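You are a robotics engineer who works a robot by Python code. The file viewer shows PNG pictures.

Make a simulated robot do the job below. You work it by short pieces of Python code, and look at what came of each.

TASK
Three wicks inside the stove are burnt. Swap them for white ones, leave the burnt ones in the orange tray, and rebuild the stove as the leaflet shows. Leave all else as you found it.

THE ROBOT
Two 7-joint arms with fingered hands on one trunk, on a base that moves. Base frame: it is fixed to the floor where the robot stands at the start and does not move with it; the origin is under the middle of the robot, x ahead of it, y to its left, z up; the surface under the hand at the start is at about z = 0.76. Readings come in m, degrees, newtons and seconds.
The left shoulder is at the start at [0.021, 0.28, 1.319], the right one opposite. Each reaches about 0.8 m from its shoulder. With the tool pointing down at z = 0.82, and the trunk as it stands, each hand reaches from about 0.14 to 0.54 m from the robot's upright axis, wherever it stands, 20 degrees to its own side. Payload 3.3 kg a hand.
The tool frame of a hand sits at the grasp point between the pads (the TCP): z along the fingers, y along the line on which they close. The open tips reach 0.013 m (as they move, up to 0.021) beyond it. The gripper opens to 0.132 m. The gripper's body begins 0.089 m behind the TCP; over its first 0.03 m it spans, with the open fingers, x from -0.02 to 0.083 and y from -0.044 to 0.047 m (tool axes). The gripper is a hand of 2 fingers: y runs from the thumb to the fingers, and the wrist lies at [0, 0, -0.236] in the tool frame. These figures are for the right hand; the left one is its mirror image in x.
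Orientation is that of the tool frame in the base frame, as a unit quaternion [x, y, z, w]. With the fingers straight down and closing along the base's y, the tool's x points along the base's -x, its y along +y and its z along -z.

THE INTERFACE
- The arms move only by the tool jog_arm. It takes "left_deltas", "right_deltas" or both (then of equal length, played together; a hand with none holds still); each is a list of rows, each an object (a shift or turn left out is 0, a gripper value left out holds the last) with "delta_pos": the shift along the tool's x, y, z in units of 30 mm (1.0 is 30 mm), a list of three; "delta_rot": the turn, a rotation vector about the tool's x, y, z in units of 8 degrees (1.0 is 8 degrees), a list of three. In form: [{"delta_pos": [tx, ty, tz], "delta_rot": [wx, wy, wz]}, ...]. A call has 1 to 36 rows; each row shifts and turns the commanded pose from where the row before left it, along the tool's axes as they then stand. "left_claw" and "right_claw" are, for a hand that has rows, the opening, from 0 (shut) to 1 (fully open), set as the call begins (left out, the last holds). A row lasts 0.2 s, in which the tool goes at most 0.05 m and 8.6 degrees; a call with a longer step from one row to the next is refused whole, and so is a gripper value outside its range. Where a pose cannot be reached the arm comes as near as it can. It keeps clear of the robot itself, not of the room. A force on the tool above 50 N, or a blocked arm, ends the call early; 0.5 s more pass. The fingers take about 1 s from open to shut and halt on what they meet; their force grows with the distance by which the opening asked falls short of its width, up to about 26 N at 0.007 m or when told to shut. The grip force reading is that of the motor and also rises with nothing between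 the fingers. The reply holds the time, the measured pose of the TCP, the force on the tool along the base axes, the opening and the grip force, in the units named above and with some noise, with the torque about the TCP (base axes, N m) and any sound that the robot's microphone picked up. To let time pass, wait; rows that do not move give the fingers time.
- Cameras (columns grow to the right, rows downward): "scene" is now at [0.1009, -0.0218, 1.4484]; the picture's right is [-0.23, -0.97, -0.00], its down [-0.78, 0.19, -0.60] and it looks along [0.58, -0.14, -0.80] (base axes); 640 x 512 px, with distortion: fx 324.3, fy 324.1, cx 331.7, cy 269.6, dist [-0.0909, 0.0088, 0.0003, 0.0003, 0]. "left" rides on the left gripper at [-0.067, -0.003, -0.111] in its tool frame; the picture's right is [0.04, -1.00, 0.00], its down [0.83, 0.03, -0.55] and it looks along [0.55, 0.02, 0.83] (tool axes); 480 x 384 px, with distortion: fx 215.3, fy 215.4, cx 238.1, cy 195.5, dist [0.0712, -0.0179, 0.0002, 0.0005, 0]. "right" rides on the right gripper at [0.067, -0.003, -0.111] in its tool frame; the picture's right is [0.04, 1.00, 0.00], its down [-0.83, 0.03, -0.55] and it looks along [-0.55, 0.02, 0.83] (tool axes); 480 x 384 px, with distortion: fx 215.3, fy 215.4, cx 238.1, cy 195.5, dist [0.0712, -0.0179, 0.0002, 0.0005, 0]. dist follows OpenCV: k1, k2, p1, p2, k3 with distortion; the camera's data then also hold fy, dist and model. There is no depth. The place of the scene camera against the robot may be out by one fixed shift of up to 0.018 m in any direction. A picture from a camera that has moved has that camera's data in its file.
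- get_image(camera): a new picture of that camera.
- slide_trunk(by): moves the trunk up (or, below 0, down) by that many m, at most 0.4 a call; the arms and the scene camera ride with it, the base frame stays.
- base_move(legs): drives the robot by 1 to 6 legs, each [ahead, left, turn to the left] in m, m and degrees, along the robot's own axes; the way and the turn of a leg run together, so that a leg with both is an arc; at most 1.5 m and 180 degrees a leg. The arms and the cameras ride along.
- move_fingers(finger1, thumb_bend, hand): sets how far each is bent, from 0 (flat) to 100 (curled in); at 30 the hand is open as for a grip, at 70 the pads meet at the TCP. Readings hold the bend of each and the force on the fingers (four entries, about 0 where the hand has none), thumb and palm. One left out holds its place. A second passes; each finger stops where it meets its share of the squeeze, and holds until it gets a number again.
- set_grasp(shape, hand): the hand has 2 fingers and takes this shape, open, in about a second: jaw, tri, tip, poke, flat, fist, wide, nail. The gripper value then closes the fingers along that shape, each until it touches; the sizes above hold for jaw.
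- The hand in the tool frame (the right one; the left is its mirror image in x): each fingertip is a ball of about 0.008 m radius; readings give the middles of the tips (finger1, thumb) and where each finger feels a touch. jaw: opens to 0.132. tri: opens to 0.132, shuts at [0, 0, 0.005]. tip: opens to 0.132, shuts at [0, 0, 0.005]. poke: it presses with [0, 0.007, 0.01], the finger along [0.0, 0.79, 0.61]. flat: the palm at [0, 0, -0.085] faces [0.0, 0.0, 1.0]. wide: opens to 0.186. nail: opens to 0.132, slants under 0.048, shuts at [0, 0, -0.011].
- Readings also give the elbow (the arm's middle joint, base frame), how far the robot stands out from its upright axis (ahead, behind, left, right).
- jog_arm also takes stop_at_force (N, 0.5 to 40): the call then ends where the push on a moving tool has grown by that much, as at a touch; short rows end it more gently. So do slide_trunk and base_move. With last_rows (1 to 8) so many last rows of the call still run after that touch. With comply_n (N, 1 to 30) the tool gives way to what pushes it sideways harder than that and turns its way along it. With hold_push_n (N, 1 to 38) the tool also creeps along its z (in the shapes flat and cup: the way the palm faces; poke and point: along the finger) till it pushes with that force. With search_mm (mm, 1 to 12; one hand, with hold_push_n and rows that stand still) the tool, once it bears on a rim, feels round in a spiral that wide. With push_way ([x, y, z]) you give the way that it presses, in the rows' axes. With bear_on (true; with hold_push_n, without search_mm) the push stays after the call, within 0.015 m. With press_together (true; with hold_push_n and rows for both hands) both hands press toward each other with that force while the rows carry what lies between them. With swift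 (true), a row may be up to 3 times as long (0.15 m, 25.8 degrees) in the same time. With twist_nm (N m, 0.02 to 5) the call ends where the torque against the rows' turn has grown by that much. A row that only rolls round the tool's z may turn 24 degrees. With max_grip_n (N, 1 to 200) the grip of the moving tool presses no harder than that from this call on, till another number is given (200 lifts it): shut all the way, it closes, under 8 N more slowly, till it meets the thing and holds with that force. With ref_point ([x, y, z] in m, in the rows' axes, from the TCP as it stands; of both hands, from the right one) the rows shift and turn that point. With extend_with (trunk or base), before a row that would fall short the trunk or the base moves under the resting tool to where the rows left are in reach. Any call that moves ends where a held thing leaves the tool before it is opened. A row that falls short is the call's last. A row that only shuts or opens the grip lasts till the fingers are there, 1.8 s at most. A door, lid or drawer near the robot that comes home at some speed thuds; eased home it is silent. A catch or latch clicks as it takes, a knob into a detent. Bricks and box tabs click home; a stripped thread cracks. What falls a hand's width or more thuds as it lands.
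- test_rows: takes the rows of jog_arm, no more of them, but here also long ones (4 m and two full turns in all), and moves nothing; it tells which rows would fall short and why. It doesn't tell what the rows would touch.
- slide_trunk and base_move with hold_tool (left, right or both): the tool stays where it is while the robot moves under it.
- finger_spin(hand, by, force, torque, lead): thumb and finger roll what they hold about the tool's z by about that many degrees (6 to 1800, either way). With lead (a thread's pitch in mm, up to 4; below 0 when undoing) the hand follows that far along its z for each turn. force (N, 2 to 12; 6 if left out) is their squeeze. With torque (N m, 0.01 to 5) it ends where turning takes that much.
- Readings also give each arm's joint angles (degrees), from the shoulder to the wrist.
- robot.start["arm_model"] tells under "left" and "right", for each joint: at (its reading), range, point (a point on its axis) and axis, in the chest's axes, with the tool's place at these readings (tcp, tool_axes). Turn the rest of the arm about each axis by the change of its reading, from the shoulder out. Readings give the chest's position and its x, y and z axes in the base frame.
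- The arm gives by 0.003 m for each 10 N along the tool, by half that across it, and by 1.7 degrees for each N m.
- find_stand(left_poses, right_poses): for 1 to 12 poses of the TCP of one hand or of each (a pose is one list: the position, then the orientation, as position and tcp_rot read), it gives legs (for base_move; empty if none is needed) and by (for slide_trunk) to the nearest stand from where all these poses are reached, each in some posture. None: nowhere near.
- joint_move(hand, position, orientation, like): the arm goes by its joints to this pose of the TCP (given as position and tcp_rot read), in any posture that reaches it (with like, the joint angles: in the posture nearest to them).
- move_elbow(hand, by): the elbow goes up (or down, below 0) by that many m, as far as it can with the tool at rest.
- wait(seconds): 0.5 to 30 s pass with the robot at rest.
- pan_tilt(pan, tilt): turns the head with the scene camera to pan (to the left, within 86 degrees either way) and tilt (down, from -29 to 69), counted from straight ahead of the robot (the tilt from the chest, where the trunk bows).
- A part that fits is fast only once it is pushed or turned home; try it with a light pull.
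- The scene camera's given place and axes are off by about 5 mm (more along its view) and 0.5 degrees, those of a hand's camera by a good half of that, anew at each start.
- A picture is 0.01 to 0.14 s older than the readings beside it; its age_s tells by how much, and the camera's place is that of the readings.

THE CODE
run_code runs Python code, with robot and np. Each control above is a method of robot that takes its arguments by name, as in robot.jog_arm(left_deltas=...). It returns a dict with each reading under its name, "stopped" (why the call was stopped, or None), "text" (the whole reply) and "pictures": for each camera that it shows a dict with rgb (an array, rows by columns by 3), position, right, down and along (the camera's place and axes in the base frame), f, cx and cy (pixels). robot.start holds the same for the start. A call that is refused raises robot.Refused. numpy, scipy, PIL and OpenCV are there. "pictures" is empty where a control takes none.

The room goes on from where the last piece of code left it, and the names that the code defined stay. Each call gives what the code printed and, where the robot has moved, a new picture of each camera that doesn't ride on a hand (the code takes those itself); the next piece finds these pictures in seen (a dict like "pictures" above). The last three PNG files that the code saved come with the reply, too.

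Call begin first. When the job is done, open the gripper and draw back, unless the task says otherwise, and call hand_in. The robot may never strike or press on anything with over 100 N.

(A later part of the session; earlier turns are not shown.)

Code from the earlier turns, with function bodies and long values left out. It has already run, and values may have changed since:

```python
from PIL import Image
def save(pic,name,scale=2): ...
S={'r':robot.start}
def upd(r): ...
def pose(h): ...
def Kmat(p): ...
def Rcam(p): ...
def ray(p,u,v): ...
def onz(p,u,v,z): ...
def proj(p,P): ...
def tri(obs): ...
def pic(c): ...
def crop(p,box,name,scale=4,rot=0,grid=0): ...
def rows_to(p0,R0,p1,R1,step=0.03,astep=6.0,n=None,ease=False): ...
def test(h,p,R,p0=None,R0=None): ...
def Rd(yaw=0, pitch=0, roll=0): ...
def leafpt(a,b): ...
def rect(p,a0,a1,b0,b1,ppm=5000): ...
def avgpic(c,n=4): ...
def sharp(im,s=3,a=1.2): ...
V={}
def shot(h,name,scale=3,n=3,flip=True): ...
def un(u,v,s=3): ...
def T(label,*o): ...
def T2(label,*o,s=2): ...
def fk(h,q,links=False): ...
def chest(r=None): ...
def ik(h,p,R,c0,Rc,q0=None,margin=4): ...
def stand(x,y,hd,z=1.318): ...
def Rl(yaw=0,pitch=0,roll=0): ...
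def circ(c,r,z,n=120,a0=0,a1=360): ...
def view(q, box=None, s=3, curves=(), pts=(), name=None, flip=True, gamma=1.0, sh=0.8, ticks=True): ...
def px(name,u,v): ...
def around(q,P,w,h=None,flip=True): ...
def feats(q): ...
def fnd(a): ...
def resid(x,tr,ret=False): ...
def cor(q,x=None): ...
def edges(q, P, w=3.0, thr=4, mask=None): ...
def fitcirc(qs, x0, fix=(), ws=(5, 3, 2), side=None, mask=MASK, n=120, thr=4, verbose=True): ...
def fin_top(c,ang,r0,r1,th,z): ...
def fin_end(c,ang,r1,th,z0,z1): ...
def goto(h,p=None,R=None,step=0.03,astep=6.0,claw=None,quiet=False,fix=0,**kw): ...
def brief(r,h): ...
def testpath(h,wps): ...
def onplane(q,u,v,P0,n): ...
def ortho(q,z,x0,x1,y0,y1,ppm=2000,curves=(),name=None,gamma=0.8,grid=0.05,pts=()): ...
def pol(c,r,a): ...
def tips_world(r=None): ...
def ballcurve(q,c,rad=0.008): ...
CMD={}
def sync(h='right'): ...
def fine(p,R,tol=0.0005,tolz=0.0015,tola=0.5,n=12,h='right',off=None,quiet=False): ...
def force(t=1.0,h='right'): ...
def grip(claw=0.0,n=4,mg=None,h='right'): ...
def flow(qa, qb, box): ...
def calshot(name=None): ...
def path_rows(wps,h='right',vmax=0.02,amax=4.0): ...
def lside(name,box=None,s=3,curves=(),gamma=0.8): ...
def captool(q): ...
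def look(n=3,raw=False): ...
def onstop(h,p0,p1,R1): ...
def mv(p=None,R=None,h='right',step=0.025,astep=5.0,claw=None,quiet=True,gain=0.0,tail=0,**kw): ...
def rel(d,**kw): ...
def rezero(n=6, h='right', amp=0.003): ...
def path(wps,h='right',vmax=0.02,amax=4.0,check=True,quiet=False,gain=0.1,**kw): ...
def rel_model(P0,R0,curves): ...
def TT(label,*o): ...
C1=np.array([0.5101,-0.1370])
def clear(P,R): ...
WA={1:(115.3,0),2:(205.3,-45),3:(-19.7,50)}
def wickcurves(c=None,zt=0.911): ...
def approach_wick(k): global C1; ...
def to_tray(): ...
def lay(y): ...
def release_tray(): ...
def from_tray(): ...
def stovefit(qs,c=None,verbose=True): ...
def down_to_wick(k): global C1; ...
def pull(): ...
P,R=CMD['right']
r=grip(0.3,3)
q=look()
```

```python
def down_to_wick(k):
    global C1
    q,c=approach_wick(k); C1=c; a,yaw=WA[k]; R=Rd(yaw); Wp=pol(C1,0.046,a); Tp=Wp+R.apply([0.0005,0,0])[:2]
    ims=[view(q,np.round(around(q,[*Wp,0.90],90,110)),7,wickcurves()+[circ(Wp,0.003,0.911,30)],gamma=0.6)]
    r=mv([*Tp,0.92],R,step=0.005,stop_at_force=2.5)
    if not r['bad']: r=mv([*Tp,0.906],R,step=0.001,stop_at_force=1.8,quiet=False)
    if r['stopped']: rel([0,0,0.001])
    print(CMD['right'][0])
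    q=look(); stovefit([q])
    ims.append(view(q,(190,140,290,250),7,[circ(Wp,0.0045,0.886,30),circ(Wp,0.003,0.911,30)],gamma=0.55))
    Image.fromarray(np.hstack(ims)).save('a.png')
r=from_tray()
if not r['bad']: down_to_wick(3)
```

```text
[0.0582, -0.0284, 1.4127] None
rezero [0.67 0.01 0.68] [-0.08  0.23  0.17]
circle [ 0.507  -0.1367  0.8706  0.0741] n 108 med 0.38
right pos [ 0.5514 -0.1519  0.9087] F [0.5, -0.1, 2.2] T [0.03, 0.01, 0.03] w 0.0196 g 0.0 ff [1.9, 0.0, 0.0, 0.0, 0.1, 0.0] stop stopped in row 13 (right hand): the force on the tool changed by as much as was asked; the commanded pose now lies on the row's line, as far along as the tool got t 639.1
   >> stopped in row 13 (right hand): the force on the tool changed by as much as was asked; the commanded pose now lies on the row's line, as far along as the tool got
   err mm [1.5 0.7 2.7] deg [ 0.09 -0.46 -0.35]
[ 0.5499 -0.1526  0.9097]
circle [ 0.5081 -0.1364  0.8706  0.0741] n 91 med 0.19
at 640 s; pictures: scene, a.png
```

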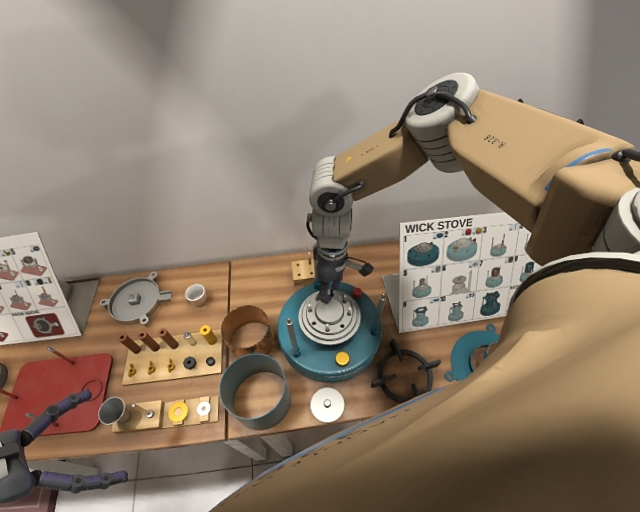

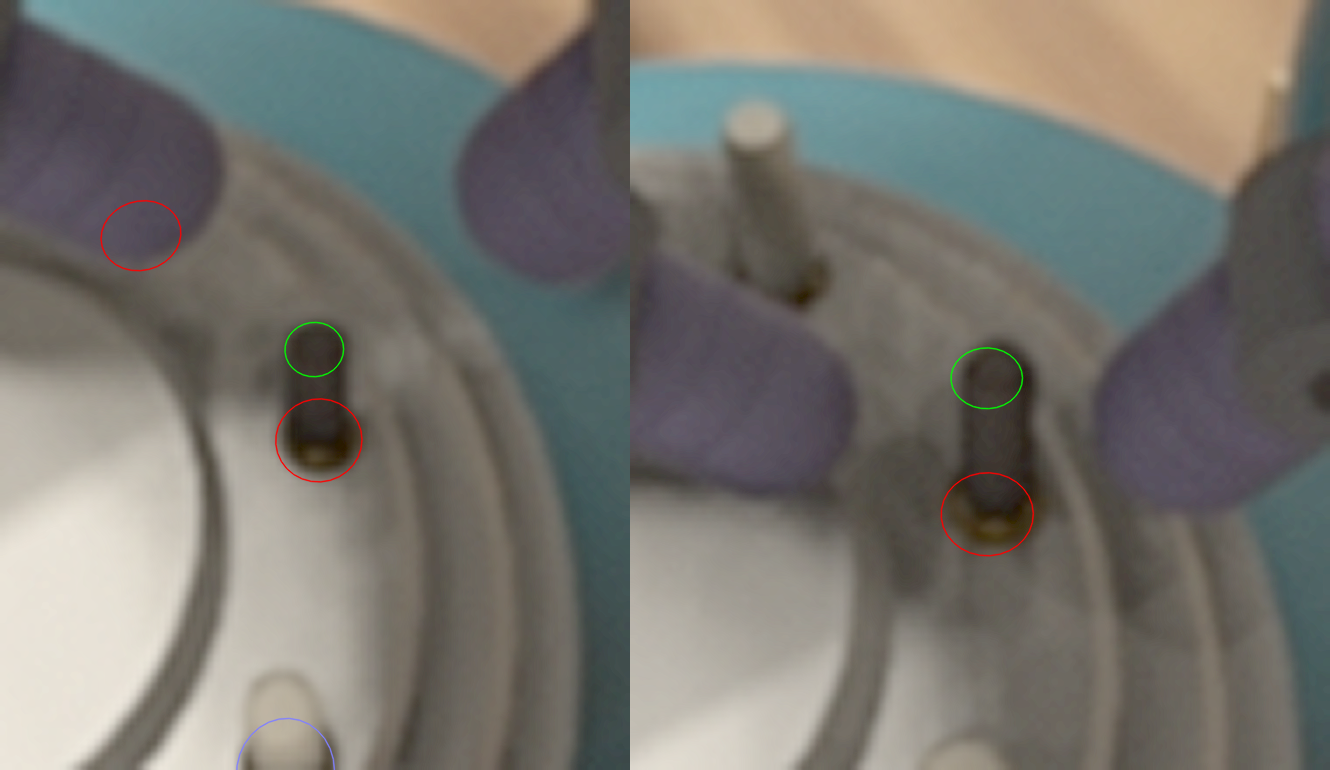

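```python
r=rel(CMD['right'][1].apply([-0.0003,-0.002,0]),stop_at_force=2)
q=look(); view(q,(190,140,290,250),7,name='b',gamma=0.55)
r=pull()
```

```text
right pos [ 0.5529 -0.1525  0.9094] F [-0.1, -0.3, 1.1] T [-0.02, 0.01, 0.01] w 0.0028 g 7.2 ff [6.6, 0.1, 0.0, 0.1, 6.6, 0.1] stop None t 643.0
   tips [[0.0009, 0.0091, 0.0055], [-0.0003, -0.0104, 0.0051]]
right pos [ 0.553  -0.1543  0.9184] F [-0.5, -0.7, -0.7] T [0.0, -0.01, 0.0] w 0.0028 g 6.9 ff [6.7, 0.0, 0.0, 0.1, 6.6, 0.0] stop None t 645.0
   err mm [ 1.3 -0.6  0.7] deg [-0.01 -0.51 -0.31]
right pos [ 0.5524 -0.1532  0.9851] F [0.2, 0.6, 0.0] T [-0.04, 0.04, 0.01] w 0.0023 g 6.8 ff [6.9, 0.1, 0.1, 0.0, 6.8, 0.0] stop None t 648.8
   err mm [0.7 0.5 0.4] deg [-0.06 -0.41 -0.35]
at 649 s; pictures: scene, b.png, a.png
```

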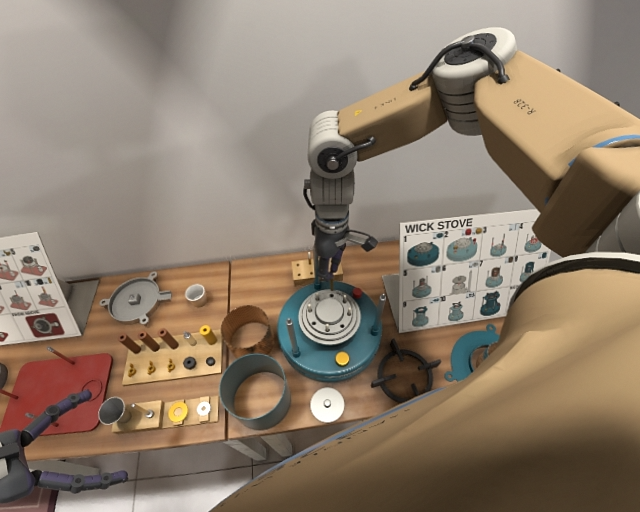

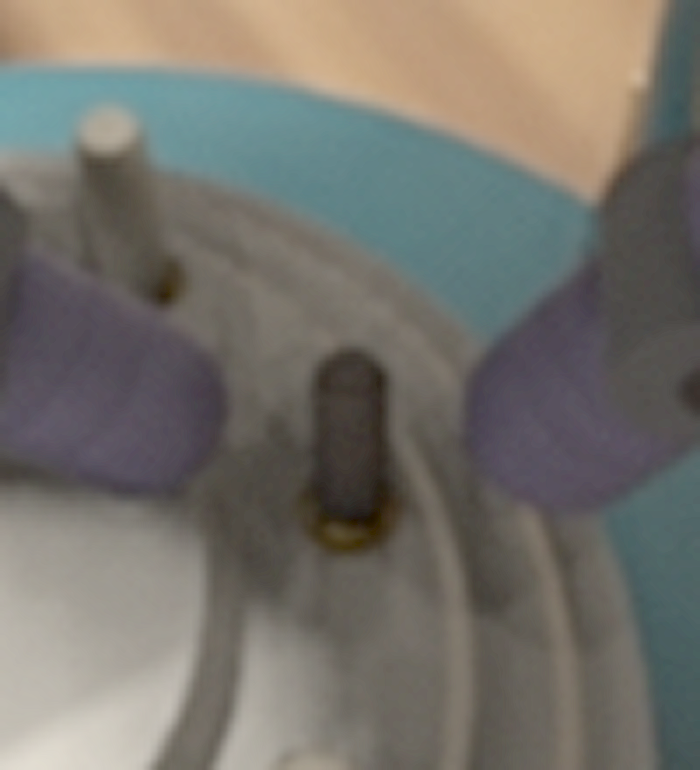

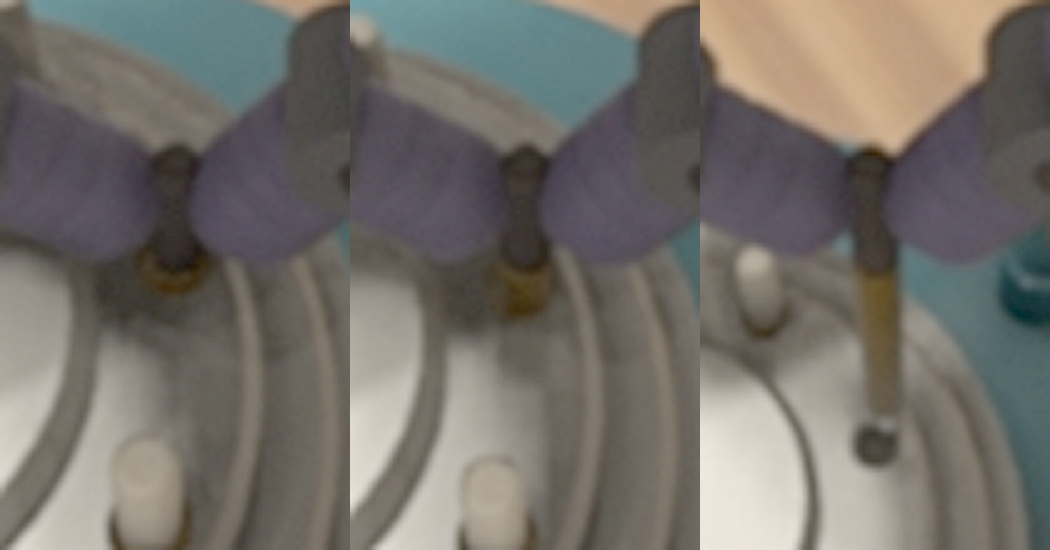

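```python
r=to_tray()
if not r['bad']:
    r=upd(robot.slide_trunk(by=-0.13,hold_tool='both')); print(r['chest position'],r['right_position'],r['stopped']); sync(); sync('left')
    if not r['stopped']:
        r=lay(-0.668); Image.open('a.png').save('b.png')
        if not r['bad']: release_tray()
```

```text
right pos [ 0.4709 -0.3291  1.1018] F [1.1, 0.0, 1.3] T [-0.01, -0.02, 0.02] w 0.0023 g 6.7 ff [6.7, 0.0, 0.0, 0.0, 6.7, 0.0] stop None t 655.4
   err mm [0.9 0.9 1.8] deg [-0.34 -0.34  0.34]
right pos [ 0.3296 -0.69    0.9808] F [-0.5, 0.0, -0.2] T [0.01, 0.02, 0.0] w 0.0026 g 6.7 ff [6.4, 0.0, 0.0, 0.1, 6.4, 0.0] stop None t 659.3
   err mm [-0.4  0.   0.8] deg [ 0.22 -0.24  0.22]
[0.0592, -0.0273, 1.2829] [0.3296, -0.6902, 0.9806] None
right pos [ 0.3383 -0.6671  0.8455] F [0.1, -0.4, 0.2] T [-0.02, 0.0, 0.03] w 0.0026 g 7.2 ff [6.3, 0.0, 0.0, 0.1, 6.3, 0.0] stop None t 664.8
   err mm [-1.3  1.1 -1.4] deg [ 0.01 -0.05 -0.03]
right pos [ 0.3062 -0.6648  0.7864] F [0.0, 0.1, 0.0] T [-0.01, 0.01, 0.01] w 0.0 g 4.7 ff [0.1, 0.0, 0.0, 0.1, 0.0, 0.1] stop None t 670.7
   err mm [ 1.3  1.  -1.3] deg [ 0.13  0.06 -0.  ]
right pos [ 0.3064 -0.6642  0.7825] F [-0.2, 0.3, 0.7] T [-0.01, -0.01, -0.04] w 0.0204 g 0.1 ff [0.4, 0.0, 0.1, 0.0, 0.1, 0.0] stop None t 674.0
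   tips [[-0.0006, 0.0181, 0.0051], [-0.0003, -0.0181, 0.0053]]
at 678 s; pictures: scene, b.png, a.png
```

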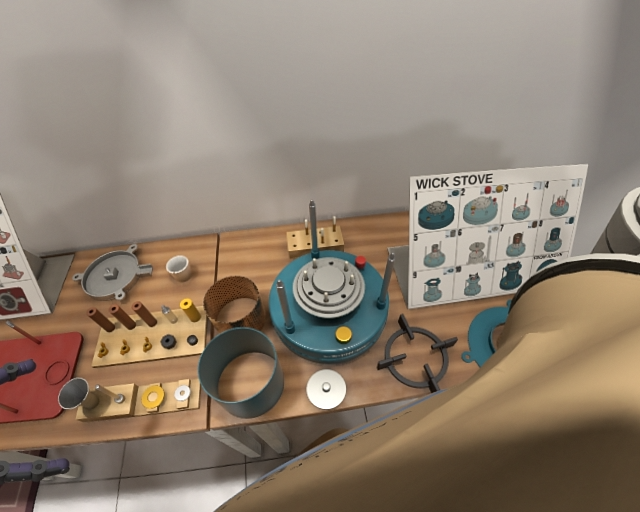

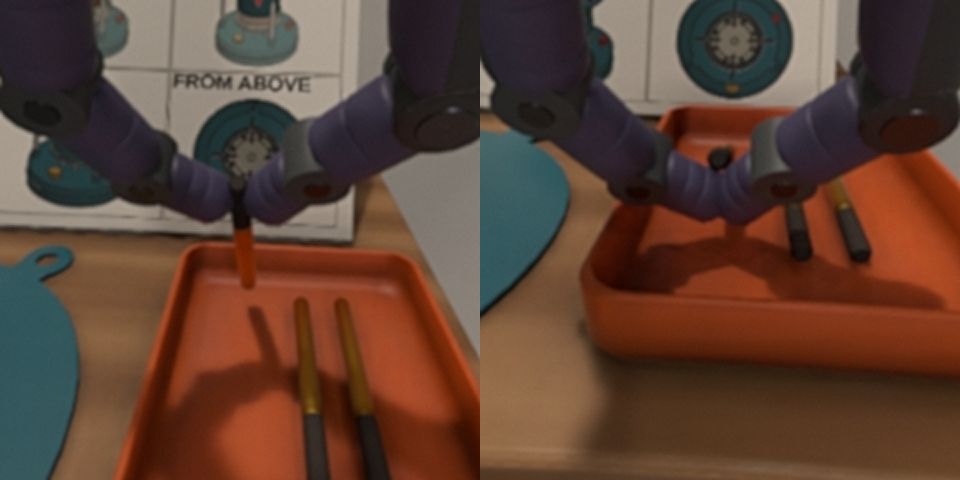

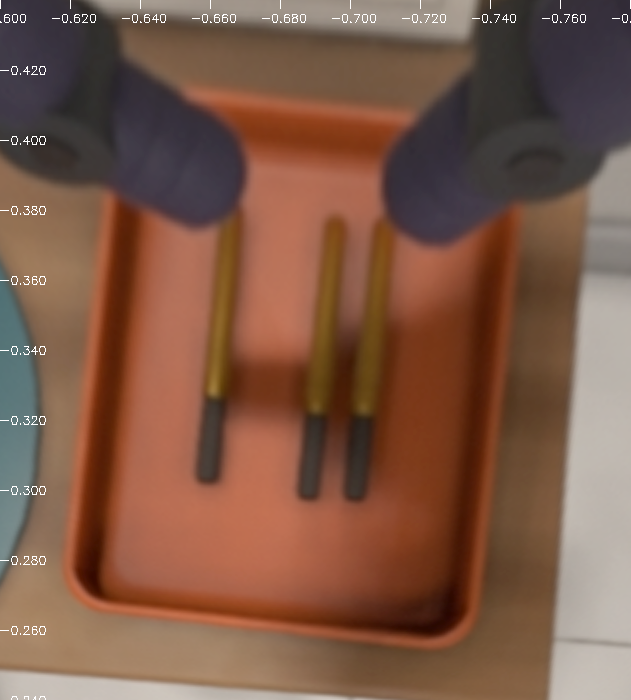

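```python
r=from_tray()
RK={1:(np.array([0.7258,-0.1305]),30),2:(np.array([0.687,-0.163]),20),3:(np.array([0.721,-0.2025]),10)}
for k,(p_,yaw) in RK.items(): print(k,clear([*p_,0.836],Rd(yaw)))
tg={'R1':([0.726,-0.13,0.836],Rd(30)),'R1h':([0.726,-0.13,1.0],Rd(30)),'R1hh':([0.70,-0.16,1.10],Rd(30)),'mid':([0.51,-0.137,1.10],Rd(0))}
for k,(a,yaw) in WA.items():
    for z in (0.91,1.0): tg['W%d_%g'%(k,z)]=([*pol(C1,0.046,a),z],Rd(yaw))
for st in [(0.057,-0.027,24,1.2),(0.057,-0.027,34,1.28),(0.057,-0.027,40,1.32)]:
    print(st)
    for k,(p_,R_) in tg.items():
        c0,Rc=stand(*st); q,e,ea=ik('right',p_,R_,c0,Rc,q0=[100,30,-125,90,-55,10,80],margin=3); print('  ',k,'e=%.0f/%.0f q=%s'%(e,ea,np.round(q).astype(int)),c0+Rc@fk('right',q,True)[2][3])
```

```text
[0.0585, -0.0277, 1.4089] None
rezero [-1.2  -0.85  0.37] [-0.04  0.19 -0.23]
1 {'B': (32, 'cam'), 'L': (223, 'cam'), 'R': (196, 'cam')}
2 {'B': (6, 'wrist'), 'L': (199, 'cam'), 'R': (150, 'cam')}
3 {'B': (56, 'wrist'), 'L': (239, 'cam'), 'R': (174, 'cam')}
(0.057, -0.027, 24, 1.2)
   R1 e=15/6 q=[  87   10 -144   21  -52   45   25] [ 0.4617 -0.1894  1.1646]
   R1h e=16/7 q=[ 108   11 -144   29  -70   50   16] [ 0.4579 -0.1958  1.2684]
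   R1hh e=17/8 q=[ 123   15 -144   39  -81   51   10] [ 0.4387 -0.2262  1.3375]
   mid e=0/0 q=[ 141   31 -123   99  -81   41   83] [ 0.3992 -0.3207  1.3947]
   W1_0.91 e=0/0 q=[ 112   29 -120  109  -66   12  101] [ 0.4638 -0.2843  1.2877]
   W1_1 e=0/0 q=[ 124   30 -116  109  -73   25  100] [ 0.4414 -0.2958  1.3396]
   W2_0.91 e=0/0 q=[ 114   42 -121  123  -68    8  147] [ 0.4557 -0.3463  1.2848]
   W2_1 e=0/0 q=[ 128   42 -116  123  -76   23  146] [ 0.4311 -0.3591  1.3344]
   W3_0.91 e=0/0 q=[ 117   35 -133   99  -60   18   35] [ 0.4571 -0.3163  1.2993]
   W3_1 e=0/0 q=[ 129   34 -130   99  -69   29   32] [ 0.4338 -0.3233  1.3465]
(0.057, -0.027, 34, 1.28)
   R1 e=5/2 q=[  76   20 -144   18  -45   46   29] [ 0.4929 -0.1694  1.193 ]
   R1h e=0/0 q=[  99   22 -144   27  -71   48   13] [ 0.5069 -0.1721  1.304 ]
   R1hh e=0/0 q=[ 120   30 -144   49  -80   44   14] [ 0.4951 -0.2284  1.3934]
   mid e=0/0 q=[ 136   51 -122  121  -81   26   98] [ 0.4692 -0.3408  1.4152]
   W1_0.91 e=0/0 q=[ 103   41 -127  117  -60   -4  105] [ 0.5155 -0.2653  1.3174]
   W1_1 e=0/0 q=[ 118   44 -123  123  -68    9  110] [ 0.5007 -0.2857  1.374 ]
   W2_0.91 e=0/0 q=[ 104   53 -130  128  -62  -10  148] [ 0.5061 -0.3266  1.3122]
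   W2_1 e=0/0 q=[ 123   56 -126  136  -71    6  155] [ 0.4878 -0.3477  1.3661]
   W3_0.91 e=0/0 q=[ 109   50 -138  108  -55    2   37] [ 0.5072 -0.3132  1.3286]
   W3_1 e=0/0 q=[ 123   53 -132  113  -69   12   39] [ 0.4908 -0.3362  1.3693]
(0.057, -0.027, 40, 1.32)
   R1 e=0/0 q=[  71   27 -144   20  -38   44   35] [ 0.5119 -0.1632  1.2144]
   R1h e=0/0 q=[ 106   40 -144   56  -59   34   30] [ 0.5368 -0.2149  1.3653]
   R1hh e=0/0 q=[ 126   47 -144   69  -74   31   25] [ 0.5182 -0.2658  1.4277]
   mid e=0/0 q=[ 136   62 -126  131  -81   19  104] [ 0.4988 -0.3412  1.4234]
   W1_0.91 e=0/0 q=[  97   48 -131  119  -56  -12  105] [ 0.5397 -0.2506  1.3304]
   W1_1 e=0/0 q=[ 114   52 -128  129  -66    0  112] [ 0.5298 -0.2736  1.3869]
   W2_0.91 e=0/0 q=[  98   61 -134  129  -57  -19  146] [ 0.5284 -0.3137  1.3237]
   W2_1 e=0/0 q=[ 118   65 -131  141  -71   -4  156] [ 0.5151 -0.338   1.3729]
   W3_0.91 e=0/0 q=[ 104   59 -139  110  -52   -5   36] [ 0.5295 -0.3077  1.3402]
   W3_1 e=0/0 q=[ 118   65 -133  119  -70    3   40] [ 0.5149 -0.3381  1.3737]
at 693 s; pictures: scene
```

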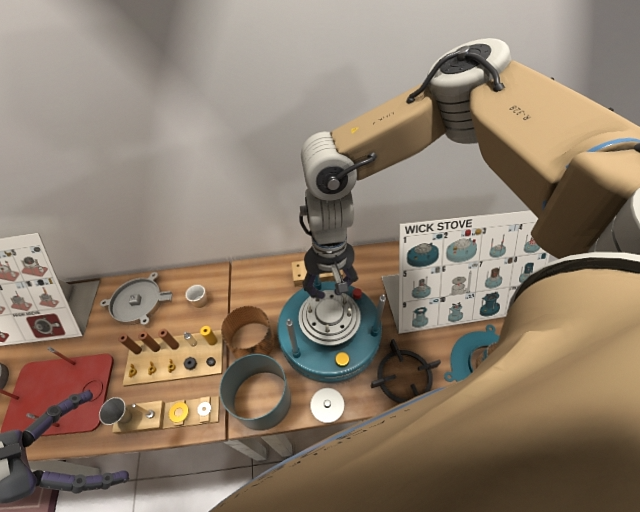

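```python
r=mv([*C1,1.12],Rd(0),step=0.025)
r=upd(robot.base_move(legs=[[0,0,19]])); print(r['stopped'],r['robot x, y, heading'],r['right_position'],r['left_position']); sync(); sync('left')
r=upd(robot.slide_trunk(by=-0.095,hold_tool='both')); print(r['chest position'],r['stopped']); sync(); sync('left')
r=upd(robot.pan_tilt(pan=-52,tilt=53))
r=path([([0.60,-0.14,1.10],Rd(20)),([0.70,-0.19,1.07],Rd(20)),([0.71,-0.19,0.93],Rd(20))],vmax=0.025)
if not r['bad']:
    rezero(6); q=look(); RV=[q]; view(q,(140,140,340,320),6,name='a',gamma=0.8); print(S['r']['right_joint angles'],S['r']['right_elbow'])
```

```text
None [0.0571, -0.028, 43.1] [0.5178, 0.0162, 1.1198] [0.1874, 0.3344, 1.0408]
[0.0584, -0.0225, 1.3163] None
right pos [ 0.7109 -0.1896  0.9306] F [-0.3, -0.5, 0.4] T [-0.03, 0.0, 0.0] w 0.0201 g 0.0 ff [0.0, 0.1, 0.1, 0.1, 0.1, 0.0] stop None t 704.9
   err mm [0.9 0.4 0.6] deg [0.23 0.04 0.04]
rezero [ 1.38  0.84 -0.64] [-0.17  0.01 -0.03]
[94.7, 62.5, -122.4, 67.6, -63.8, 12.5, 30.6] [0.5448, -0.2911, 1.3162]
at 710 s; pictures: scene, a.png
```

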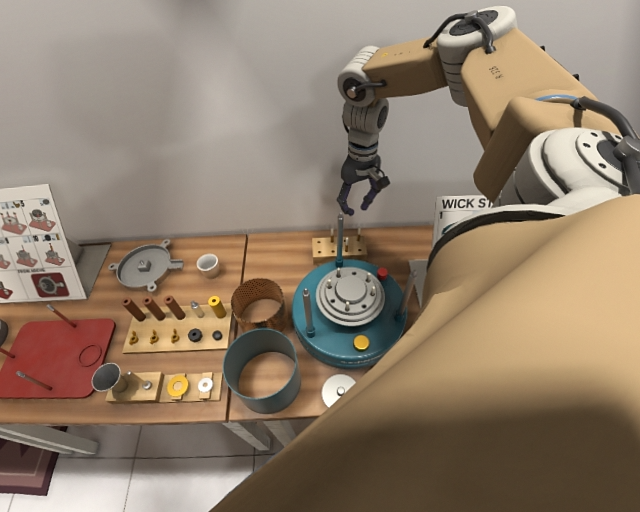

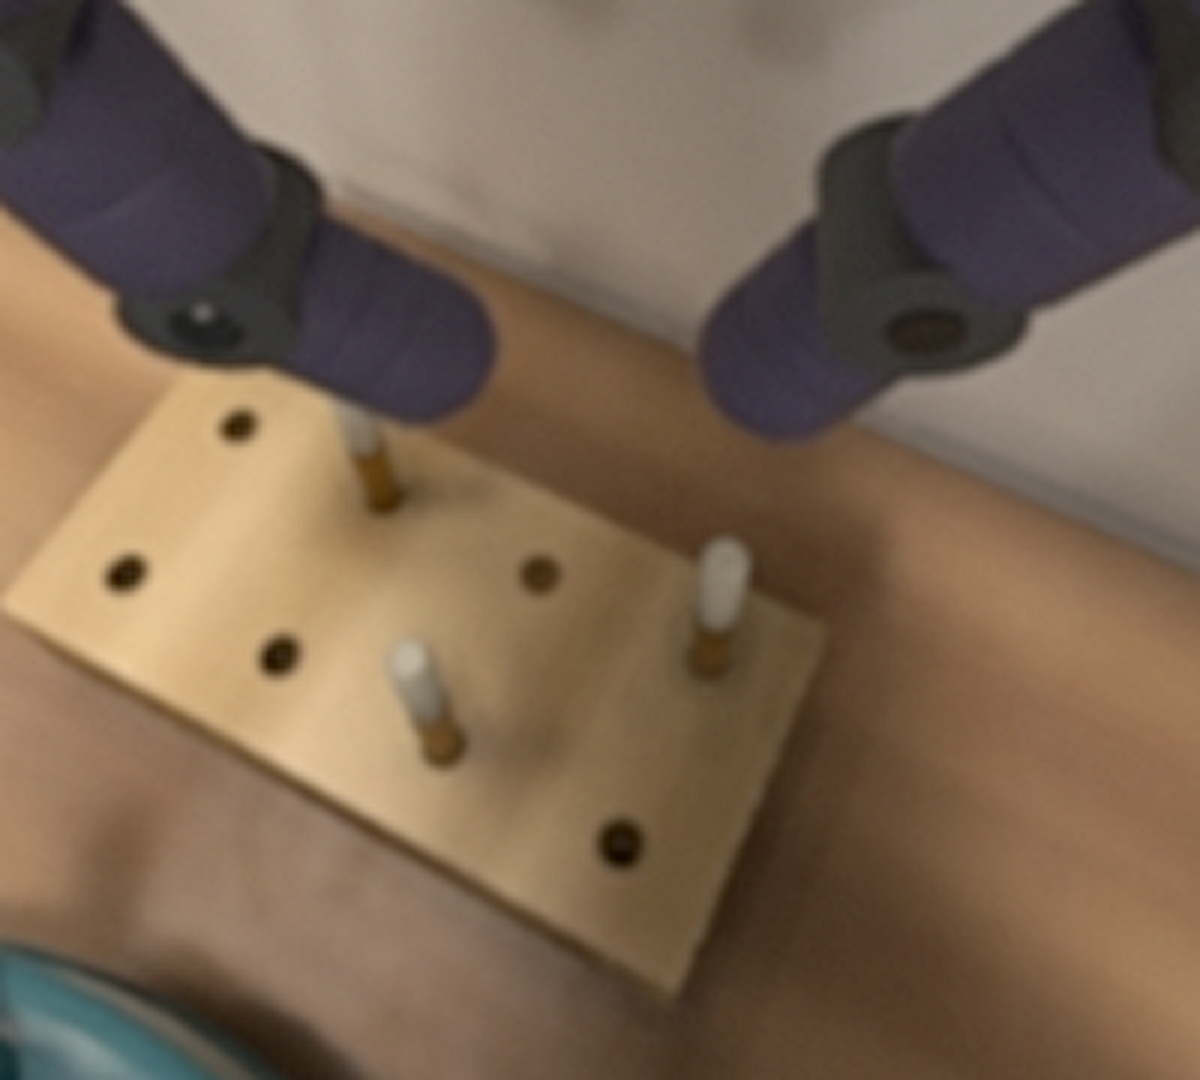

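```python
for P_,yaw in [((0.712,-0.175,0.885),75),((0.715,-0.19,0.885),5)]:
    print(clear(P_,Rd(yaw)))
    r=path([(P_,Rd(yaw))],vmax=0.02,amax=6,quiet=True,gain=0,claw=None) if False else path([(P_,Rd(yaw))],vmax=0.02,amax=6,quiet=True,gain=0)
    r=grip(0.4,2)
    RV.append(look())
for nm,q in zip('abc',RV): view(q,around(q,[0.708,-0.165,0.82],170,150),6,name=nm,gamma=0.8)
```

```text
{'B': (32, 'fing'), 'L': (224, 'fing'), 'R': (193, 'fing')}
right pos [ 0.7107 -0.176   0.8857] F [-0.3, -0.2, 1.0] T [-0.02, 0.0, 0.0] w 0.0526 g 0.1 ff [0.0, 0.0, 0.0, 0.1, 0.1, 0.0] stop None t 713.8
   tips [[0.0, 0.0338, 0.0046], [-0.0003, -0.0352, 0.0046]]
{'B': (46, 'cam'), 'L': (222, 'cam'), 'R': (170, 'cam')}
right pos [ 0.7144 -0.1907  0.8849] F [-0.1, 0.5, 0.2] T [0.0, 0.0, 0.02] w 0.0526 g 0.1 ff [0.0, 0.0, 0.0, 0.1, 0.1, 0.0] stop None t 718.2
   tips [[0.0, 0.0338, 0.0046], [-0.0003, -0.0352, 0.0046]]
at 719 s; pictures: scene, a.png, b.png, c.png
```

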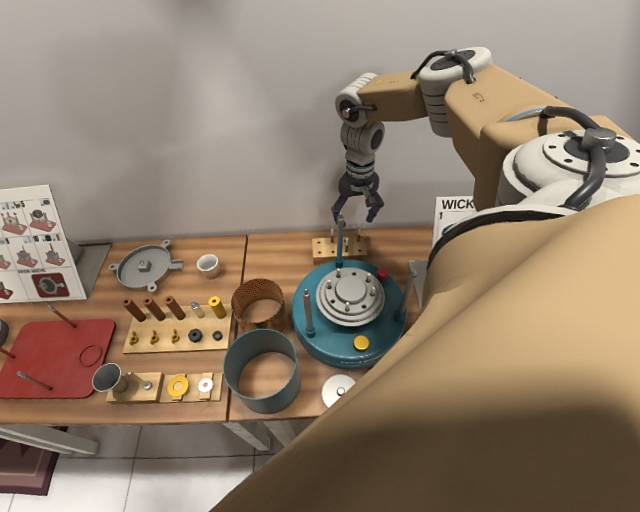

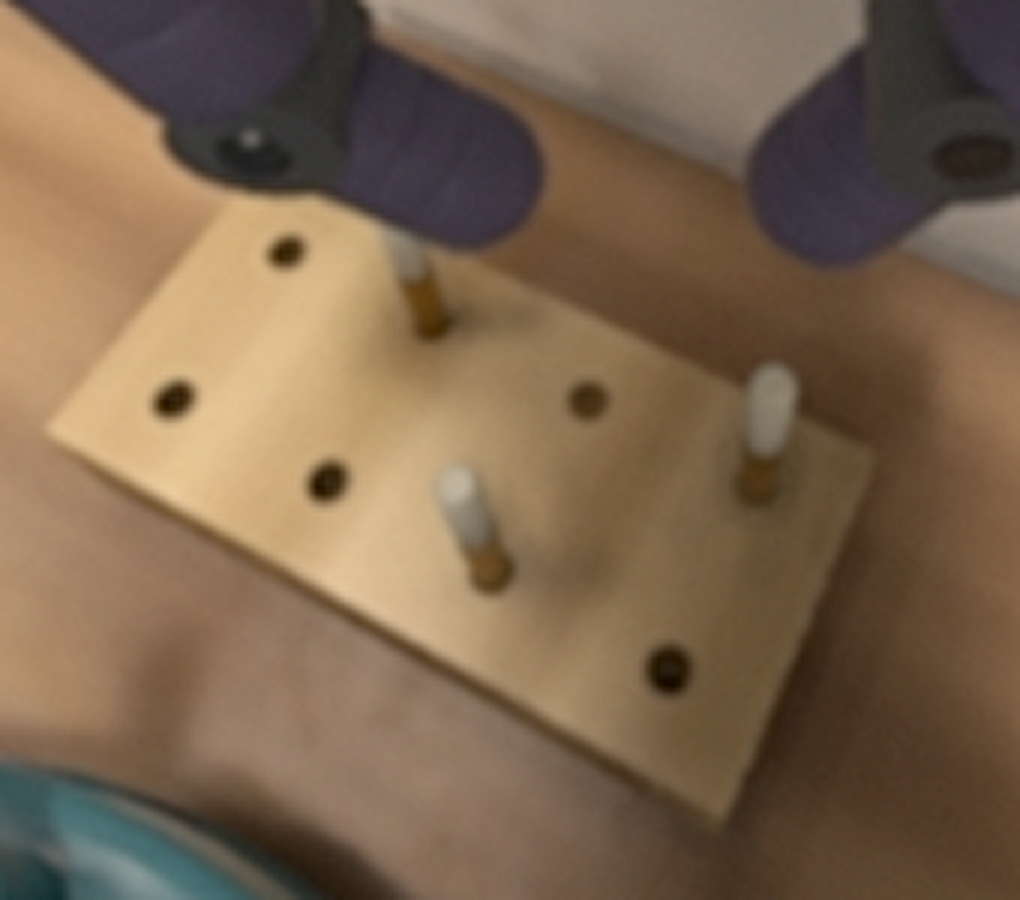

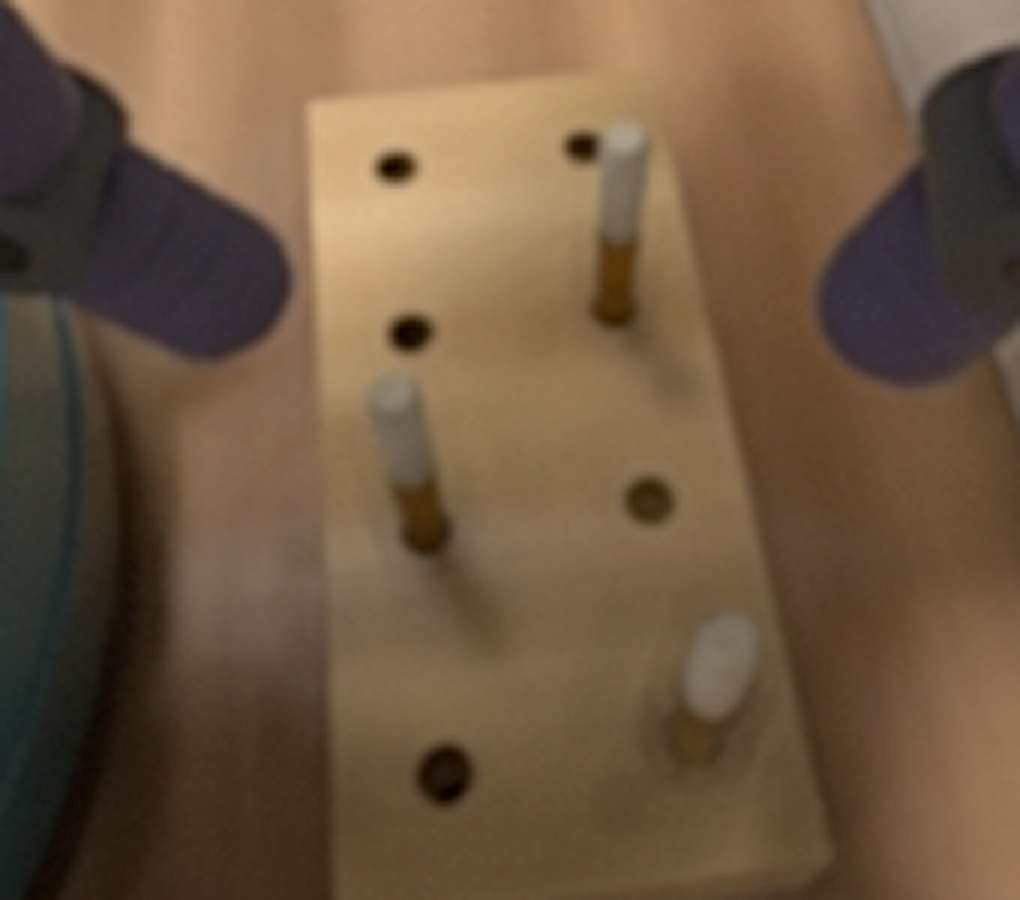

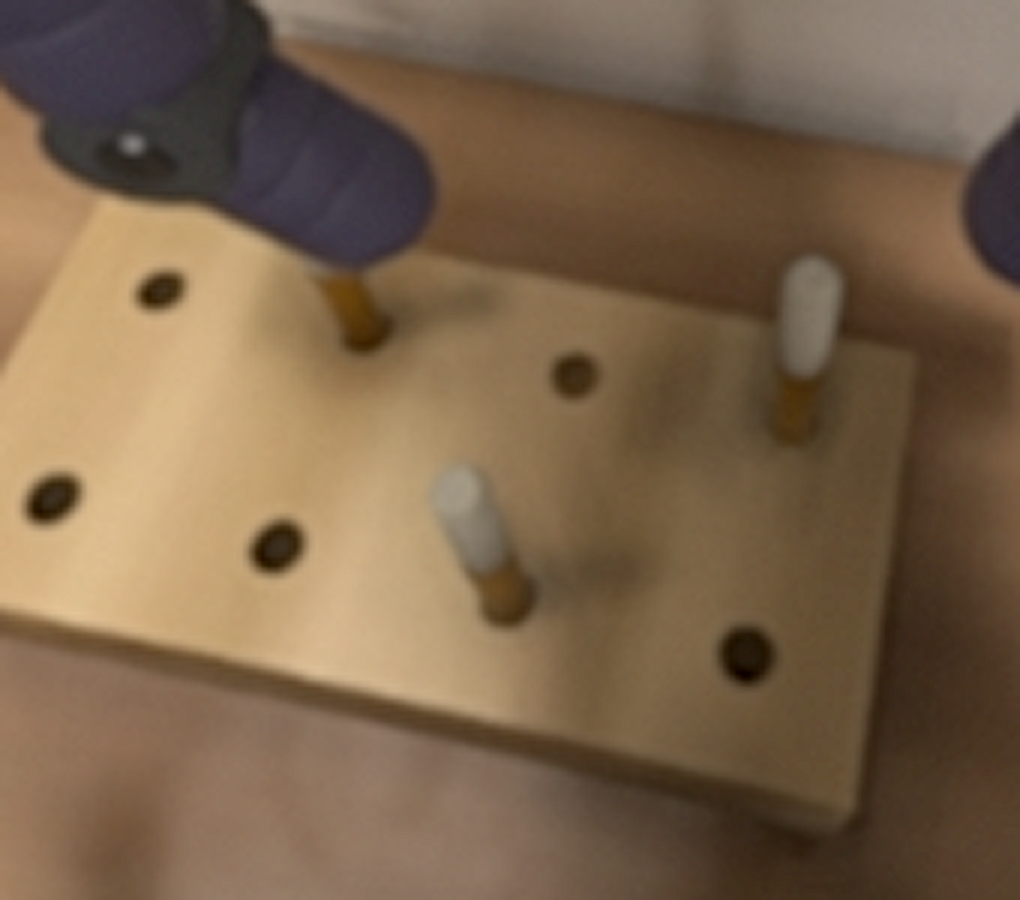

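```python
t3=TT('R3 top',('a',774,385),('b',727,641),('c',813,282))
t2=TT('R2 top',('a',459,486),('b',396,396),('c',459,490))
h3=TT('R3 hole',('a',757,484),('b',694,740),('c',792,424))
h2=TT('R2 hole',('a',491,572),('b',426,532),('c',507,601))
h1=TT('R1 hole',('a',432,320),('b',613,308),('c',367,331))
e1=TT('e1',('a',588,400),('b',650,500),('c',574,376))
e2=TT('e2',('a',667,671),('b',445,773),('c',746,655))
e3=TT('e3',('a',327,481),('b',410,332),('c',277,547))
e4=TT('e4',('a',174,399),('b',395,167),('c',53,499))
e5=TT('e5',('a',286,252),('b',583,147),('c',161,290))
print(onz(*px('b',625,141),t2[2]))
```

```text
R3 top [ 0.7254 -0.2032  0.8478] [0.6 0.4 0.4] r 0.2283 a -16.9
R2 top [ 0.6936 -0.1652  0.8473] [0.2 0.2 0.4] r 0.1888 a -8.7
R3 hole [ 0.7258 -0.2033  0.799 ] [0.8 0.2 0.6] r 0.2287 a -16.9
R2 hole [ 0.6933 -0.1649  0.7992] [0.3 0.3 0.5] r 0.1885 a -8.6
R1 hole [ 0.731  -0.1335  0.8019] [0.5 0.5 0.1] r 0.2241 a 0.8
e1 [ 0.7284 -0.1679  0.8002] [0.4 0.1 0.4] r 0.2237 a -8.0
e2 [ 0.6904 -0.2     0.7994] [0.5 0.1 0.5] r 0.1941 a -19.0
e3 [ 0.6962 -0.1301  0.8008] [0.2 0.3 0.4] r 0.1894 a 2.0
e4 [ 0.6988 -0.0958  0.8017] [0.1 0.4 0.4] r 0.1962 a 12.0
e5 [ 0.7337 -0.0986  0.8016] [0.1 0.4 0.4] r 0.2299 a 9.5
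[ 0.7311 -0.1328  0.8473]
at 719 s; pictures: none, as the robot has not moved
```

```python
RK={3:(np.array([0.7255,-0.2032]),10),2:(np.array([0.6935,-0.1651]),20),1:(np.array([0.7311,-0.1332]),30)}
def rack_down(k):
    p_,yaw=RK[k]; R=Rd(yaw); Tp=p_+R.apply([0.0004,0,0])[:2]
    r=mv([*Tp,0.875],R,claw=0.18,step=0.012)
    r=mv([*Tp,0.8395],R,step=0.004,stop_at_force=2,quiet=False)
    q=look(); view(q,(190,150,290,260),9,[circ(p_,0.0035,0.8475,30),circ(p_,0.0035,0.8225,30),circ(p_,0.0045,0.7995,30)],name='a',gamma=0.7); return q
q=rack_down(3)
```

```text
right pos [ 0.7251 -0.2034  0.8399] F [0.3, -0.2, 0.0] T [-0.02, 0.03, 0.04] w 0.0232 g 0.1 ff [0.0, 0.0, 0.0, 0.0, 0.0, 0.0] stop None t 721.8
   err mm [-0.  -0.1  0.4] deg [-0.34 -0.03  0.21]
at 722 s; pictures: scene, a.png
```

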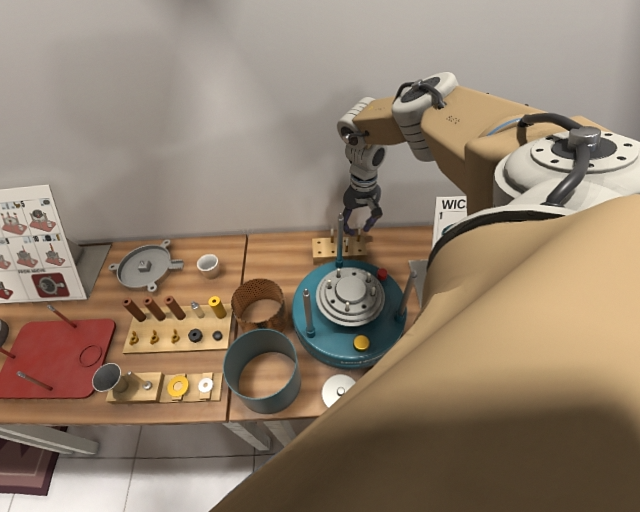

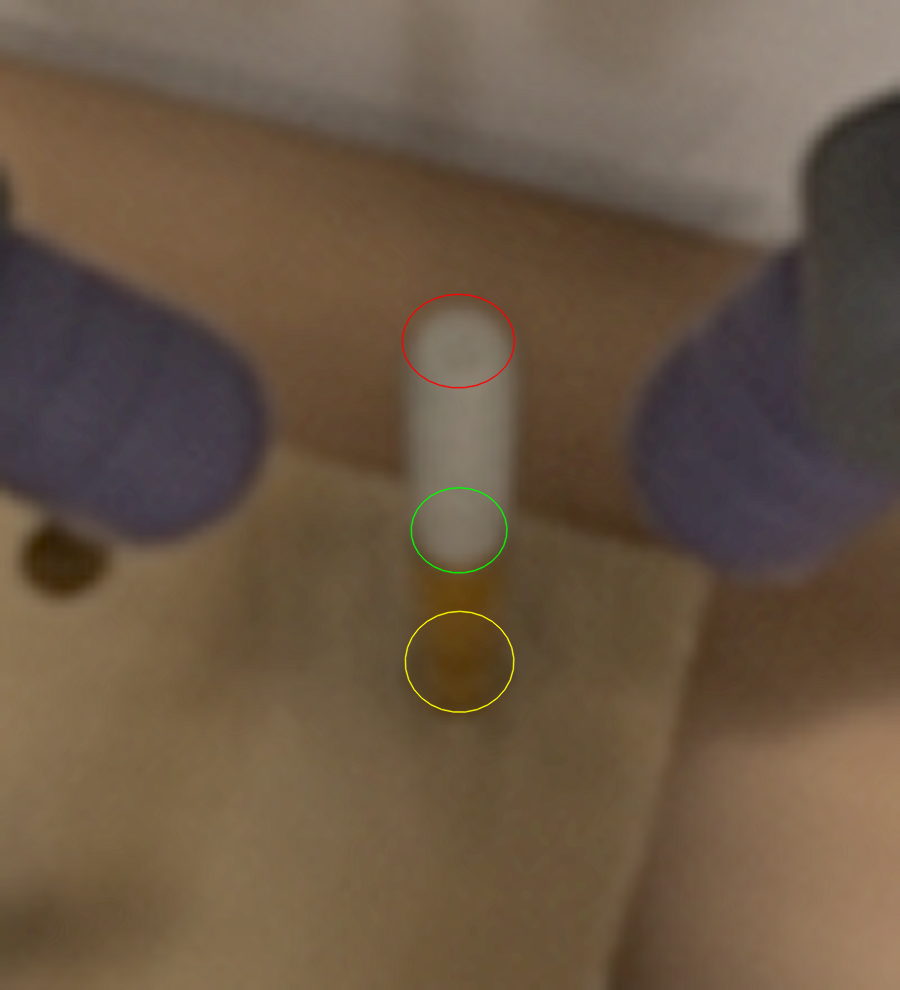

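```python
def rack_pull():
    r=grip(0.0,5,mg=8)
    q=look(); ims=[view(q,(205,160,275,270),6,gamma=0.7)]
    for dz in (0.02,0.04):
        r=rel([0,0,dz],step=0.003 if dz<0.03 else 0.005,stop_at_force=5,quiet=False)
        q=look(); ims.append(view(q,(205,160,275,270),6,gamma=0.7))
        if r['bad']: break
    Image.fromarray(np.hstack(ims)).save('a.png'); return r
r=rel(CMD['right'][1].apply([0,-0.0008,0]))
r=rack_pull()
```

```text
right pos [ 0.7259 -0.2041  0.839 ] F [0.1, -0.2, -0.1] T [0.0, 0.0, -0.02] w 0.0045 g 8.3 ff [6.8, 0.0, 0.1, 0.1, 6.7, 0.0] stop None t 724.9
   tips [[0.0005, 0.0112, 0.0055], [0.0003, -0.0073, 0.0047]]
right pos [ 0.7253 -0.2057  0.8601] F [0.7, -0.1, -0.7] T [-0.02, -0.02, 0.02] w 0.0045 g 8.0 ff [6.7, 0.0, 0.0, 0.0, 6.8, 0.0] stop None t 727.2
   err mm [ 0.1 -1.6  0.6] deg [-0.33 -0.14  0.21]
right pos [ 0.7264 -0.2039  0.9003] F [-0.4, -0.5, -0.5] T [-0.02, -0.01, 0.03] w 0.0045 g 7.8 ff [7.2, 0.1, 0.1, 0.1, 7.2, 0.0] stop None t 729.9
   err mm [1.2 0.2 0.8] deg [-0.33 -0.14  0.21]
at 730 s; pictures: scene, a.png
```

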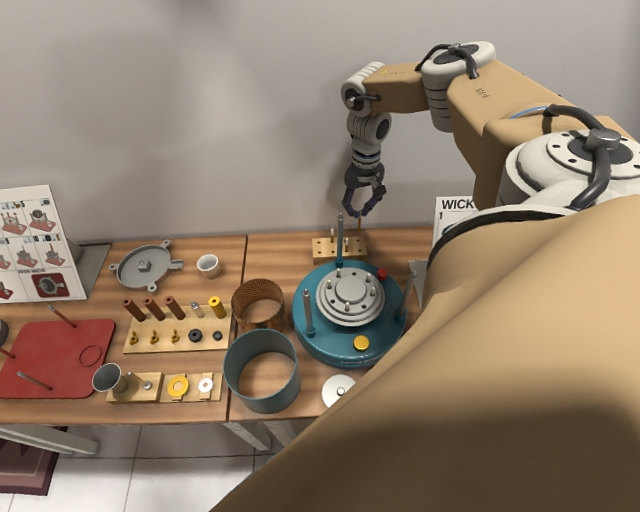

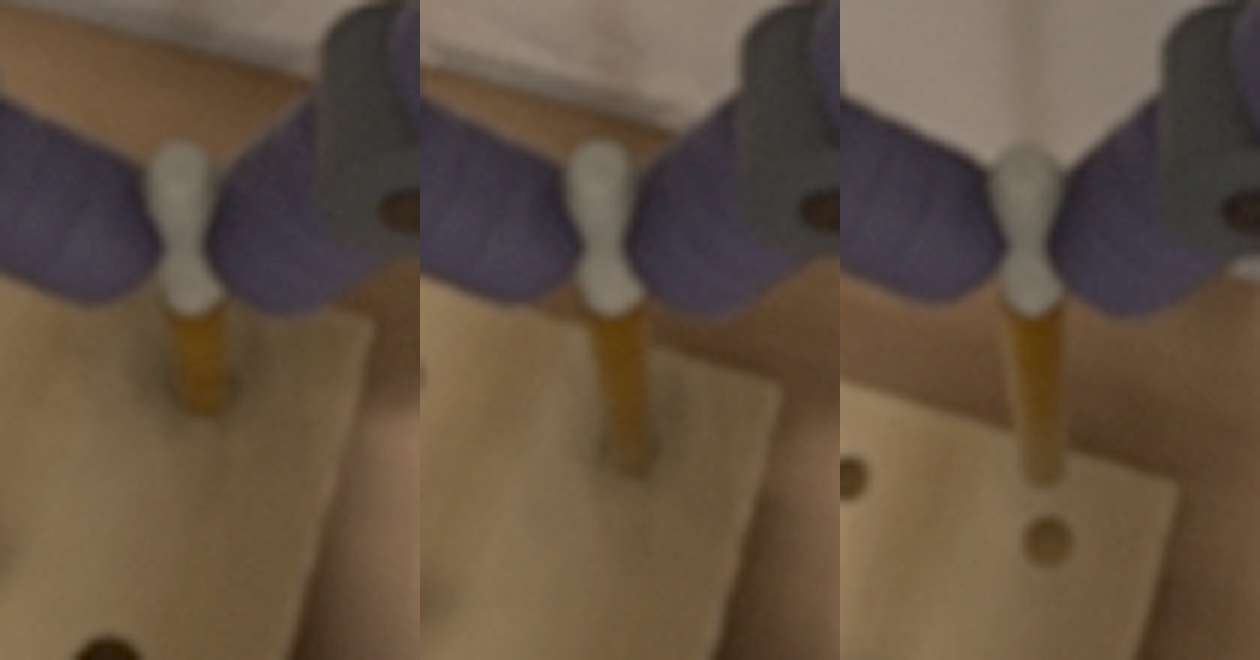

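```python
def to_hole(k):
    global C1
    a,yaw=WA[k]; R=Rd(yaw); P,R0=CMD['right']
    Wp=pol(C1,0.046,a)
    r=path([([P[0],P[1],1.03],R0),([0.70,-0.195,1.04],R0),([0.58,-0.195,1.04],R0),([*Wp,1.04],R)],vmax=0.02,amax=4,gain=0)
    if r['bad']: return r
    q=look(); C1=fitcirc([q],(*C1,0.8706,0.0741),fix=(2,3),side=('near',120),mask=None,ws=(8,4,2.5,1.5),thr=8)[:2]
    Wp=pol(C1,0.046,a)
    r=mv([*Wp,0.985],R,step=0.008,quiet=False,stop_at_force=3)
    q=look(); fitcirc([q],(*C1,0.8706,0.0741),fix=(3,),side=('near',120),mask=None,ws=(4,2.5,1.5),thr=8); C1=stovefit([q]); Wp=pol(C1,0.046,a)
    view(q,(200,165,280,275),10,wickcurves(),name='a',gamma=0.7); V['h']=q
    return r
C1=np.array([0.511,-0.137])
r=to_hole(3)
```

```text
right pos [ 0.5538 -0.1517  1.0408] F [0.3, -0.5, -1.1] T [0.0, 0.01, -0.03] w 0.0049 g 7.5 ff [7.1, 0.0, 0.0, 0.0, 7.1, 0.0] stop None t 736.3
   err mm [-0.5  0.8  0.8] deg [-0.21 -0.1   0.05]
circle [ 0.5099 -0.1364  0.8706  0.0741] n 112 med 0.19
right pos [ 0.5514 -0.1501  0.9845] F [0.6, -0.2, -0.1] T [0.03, -0.05, 0.01] w 0.0049 g 8.2 ff [7.0, 0.0, 0.0, 0.1, 7.1, 0.1] stop None t 739.4
   err mm [-1.8  1.8 -0.5] deg [-0.36 -0.04 -0.1 ]
circle [ 0.5112 -0.1372  0.8717  0.0741] n 114 med 0.14
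circle [ 0.511  -0.1373  0.8706  0.0741] n 117 med 0.26
at 740 s; pictures: scene, a.png
```

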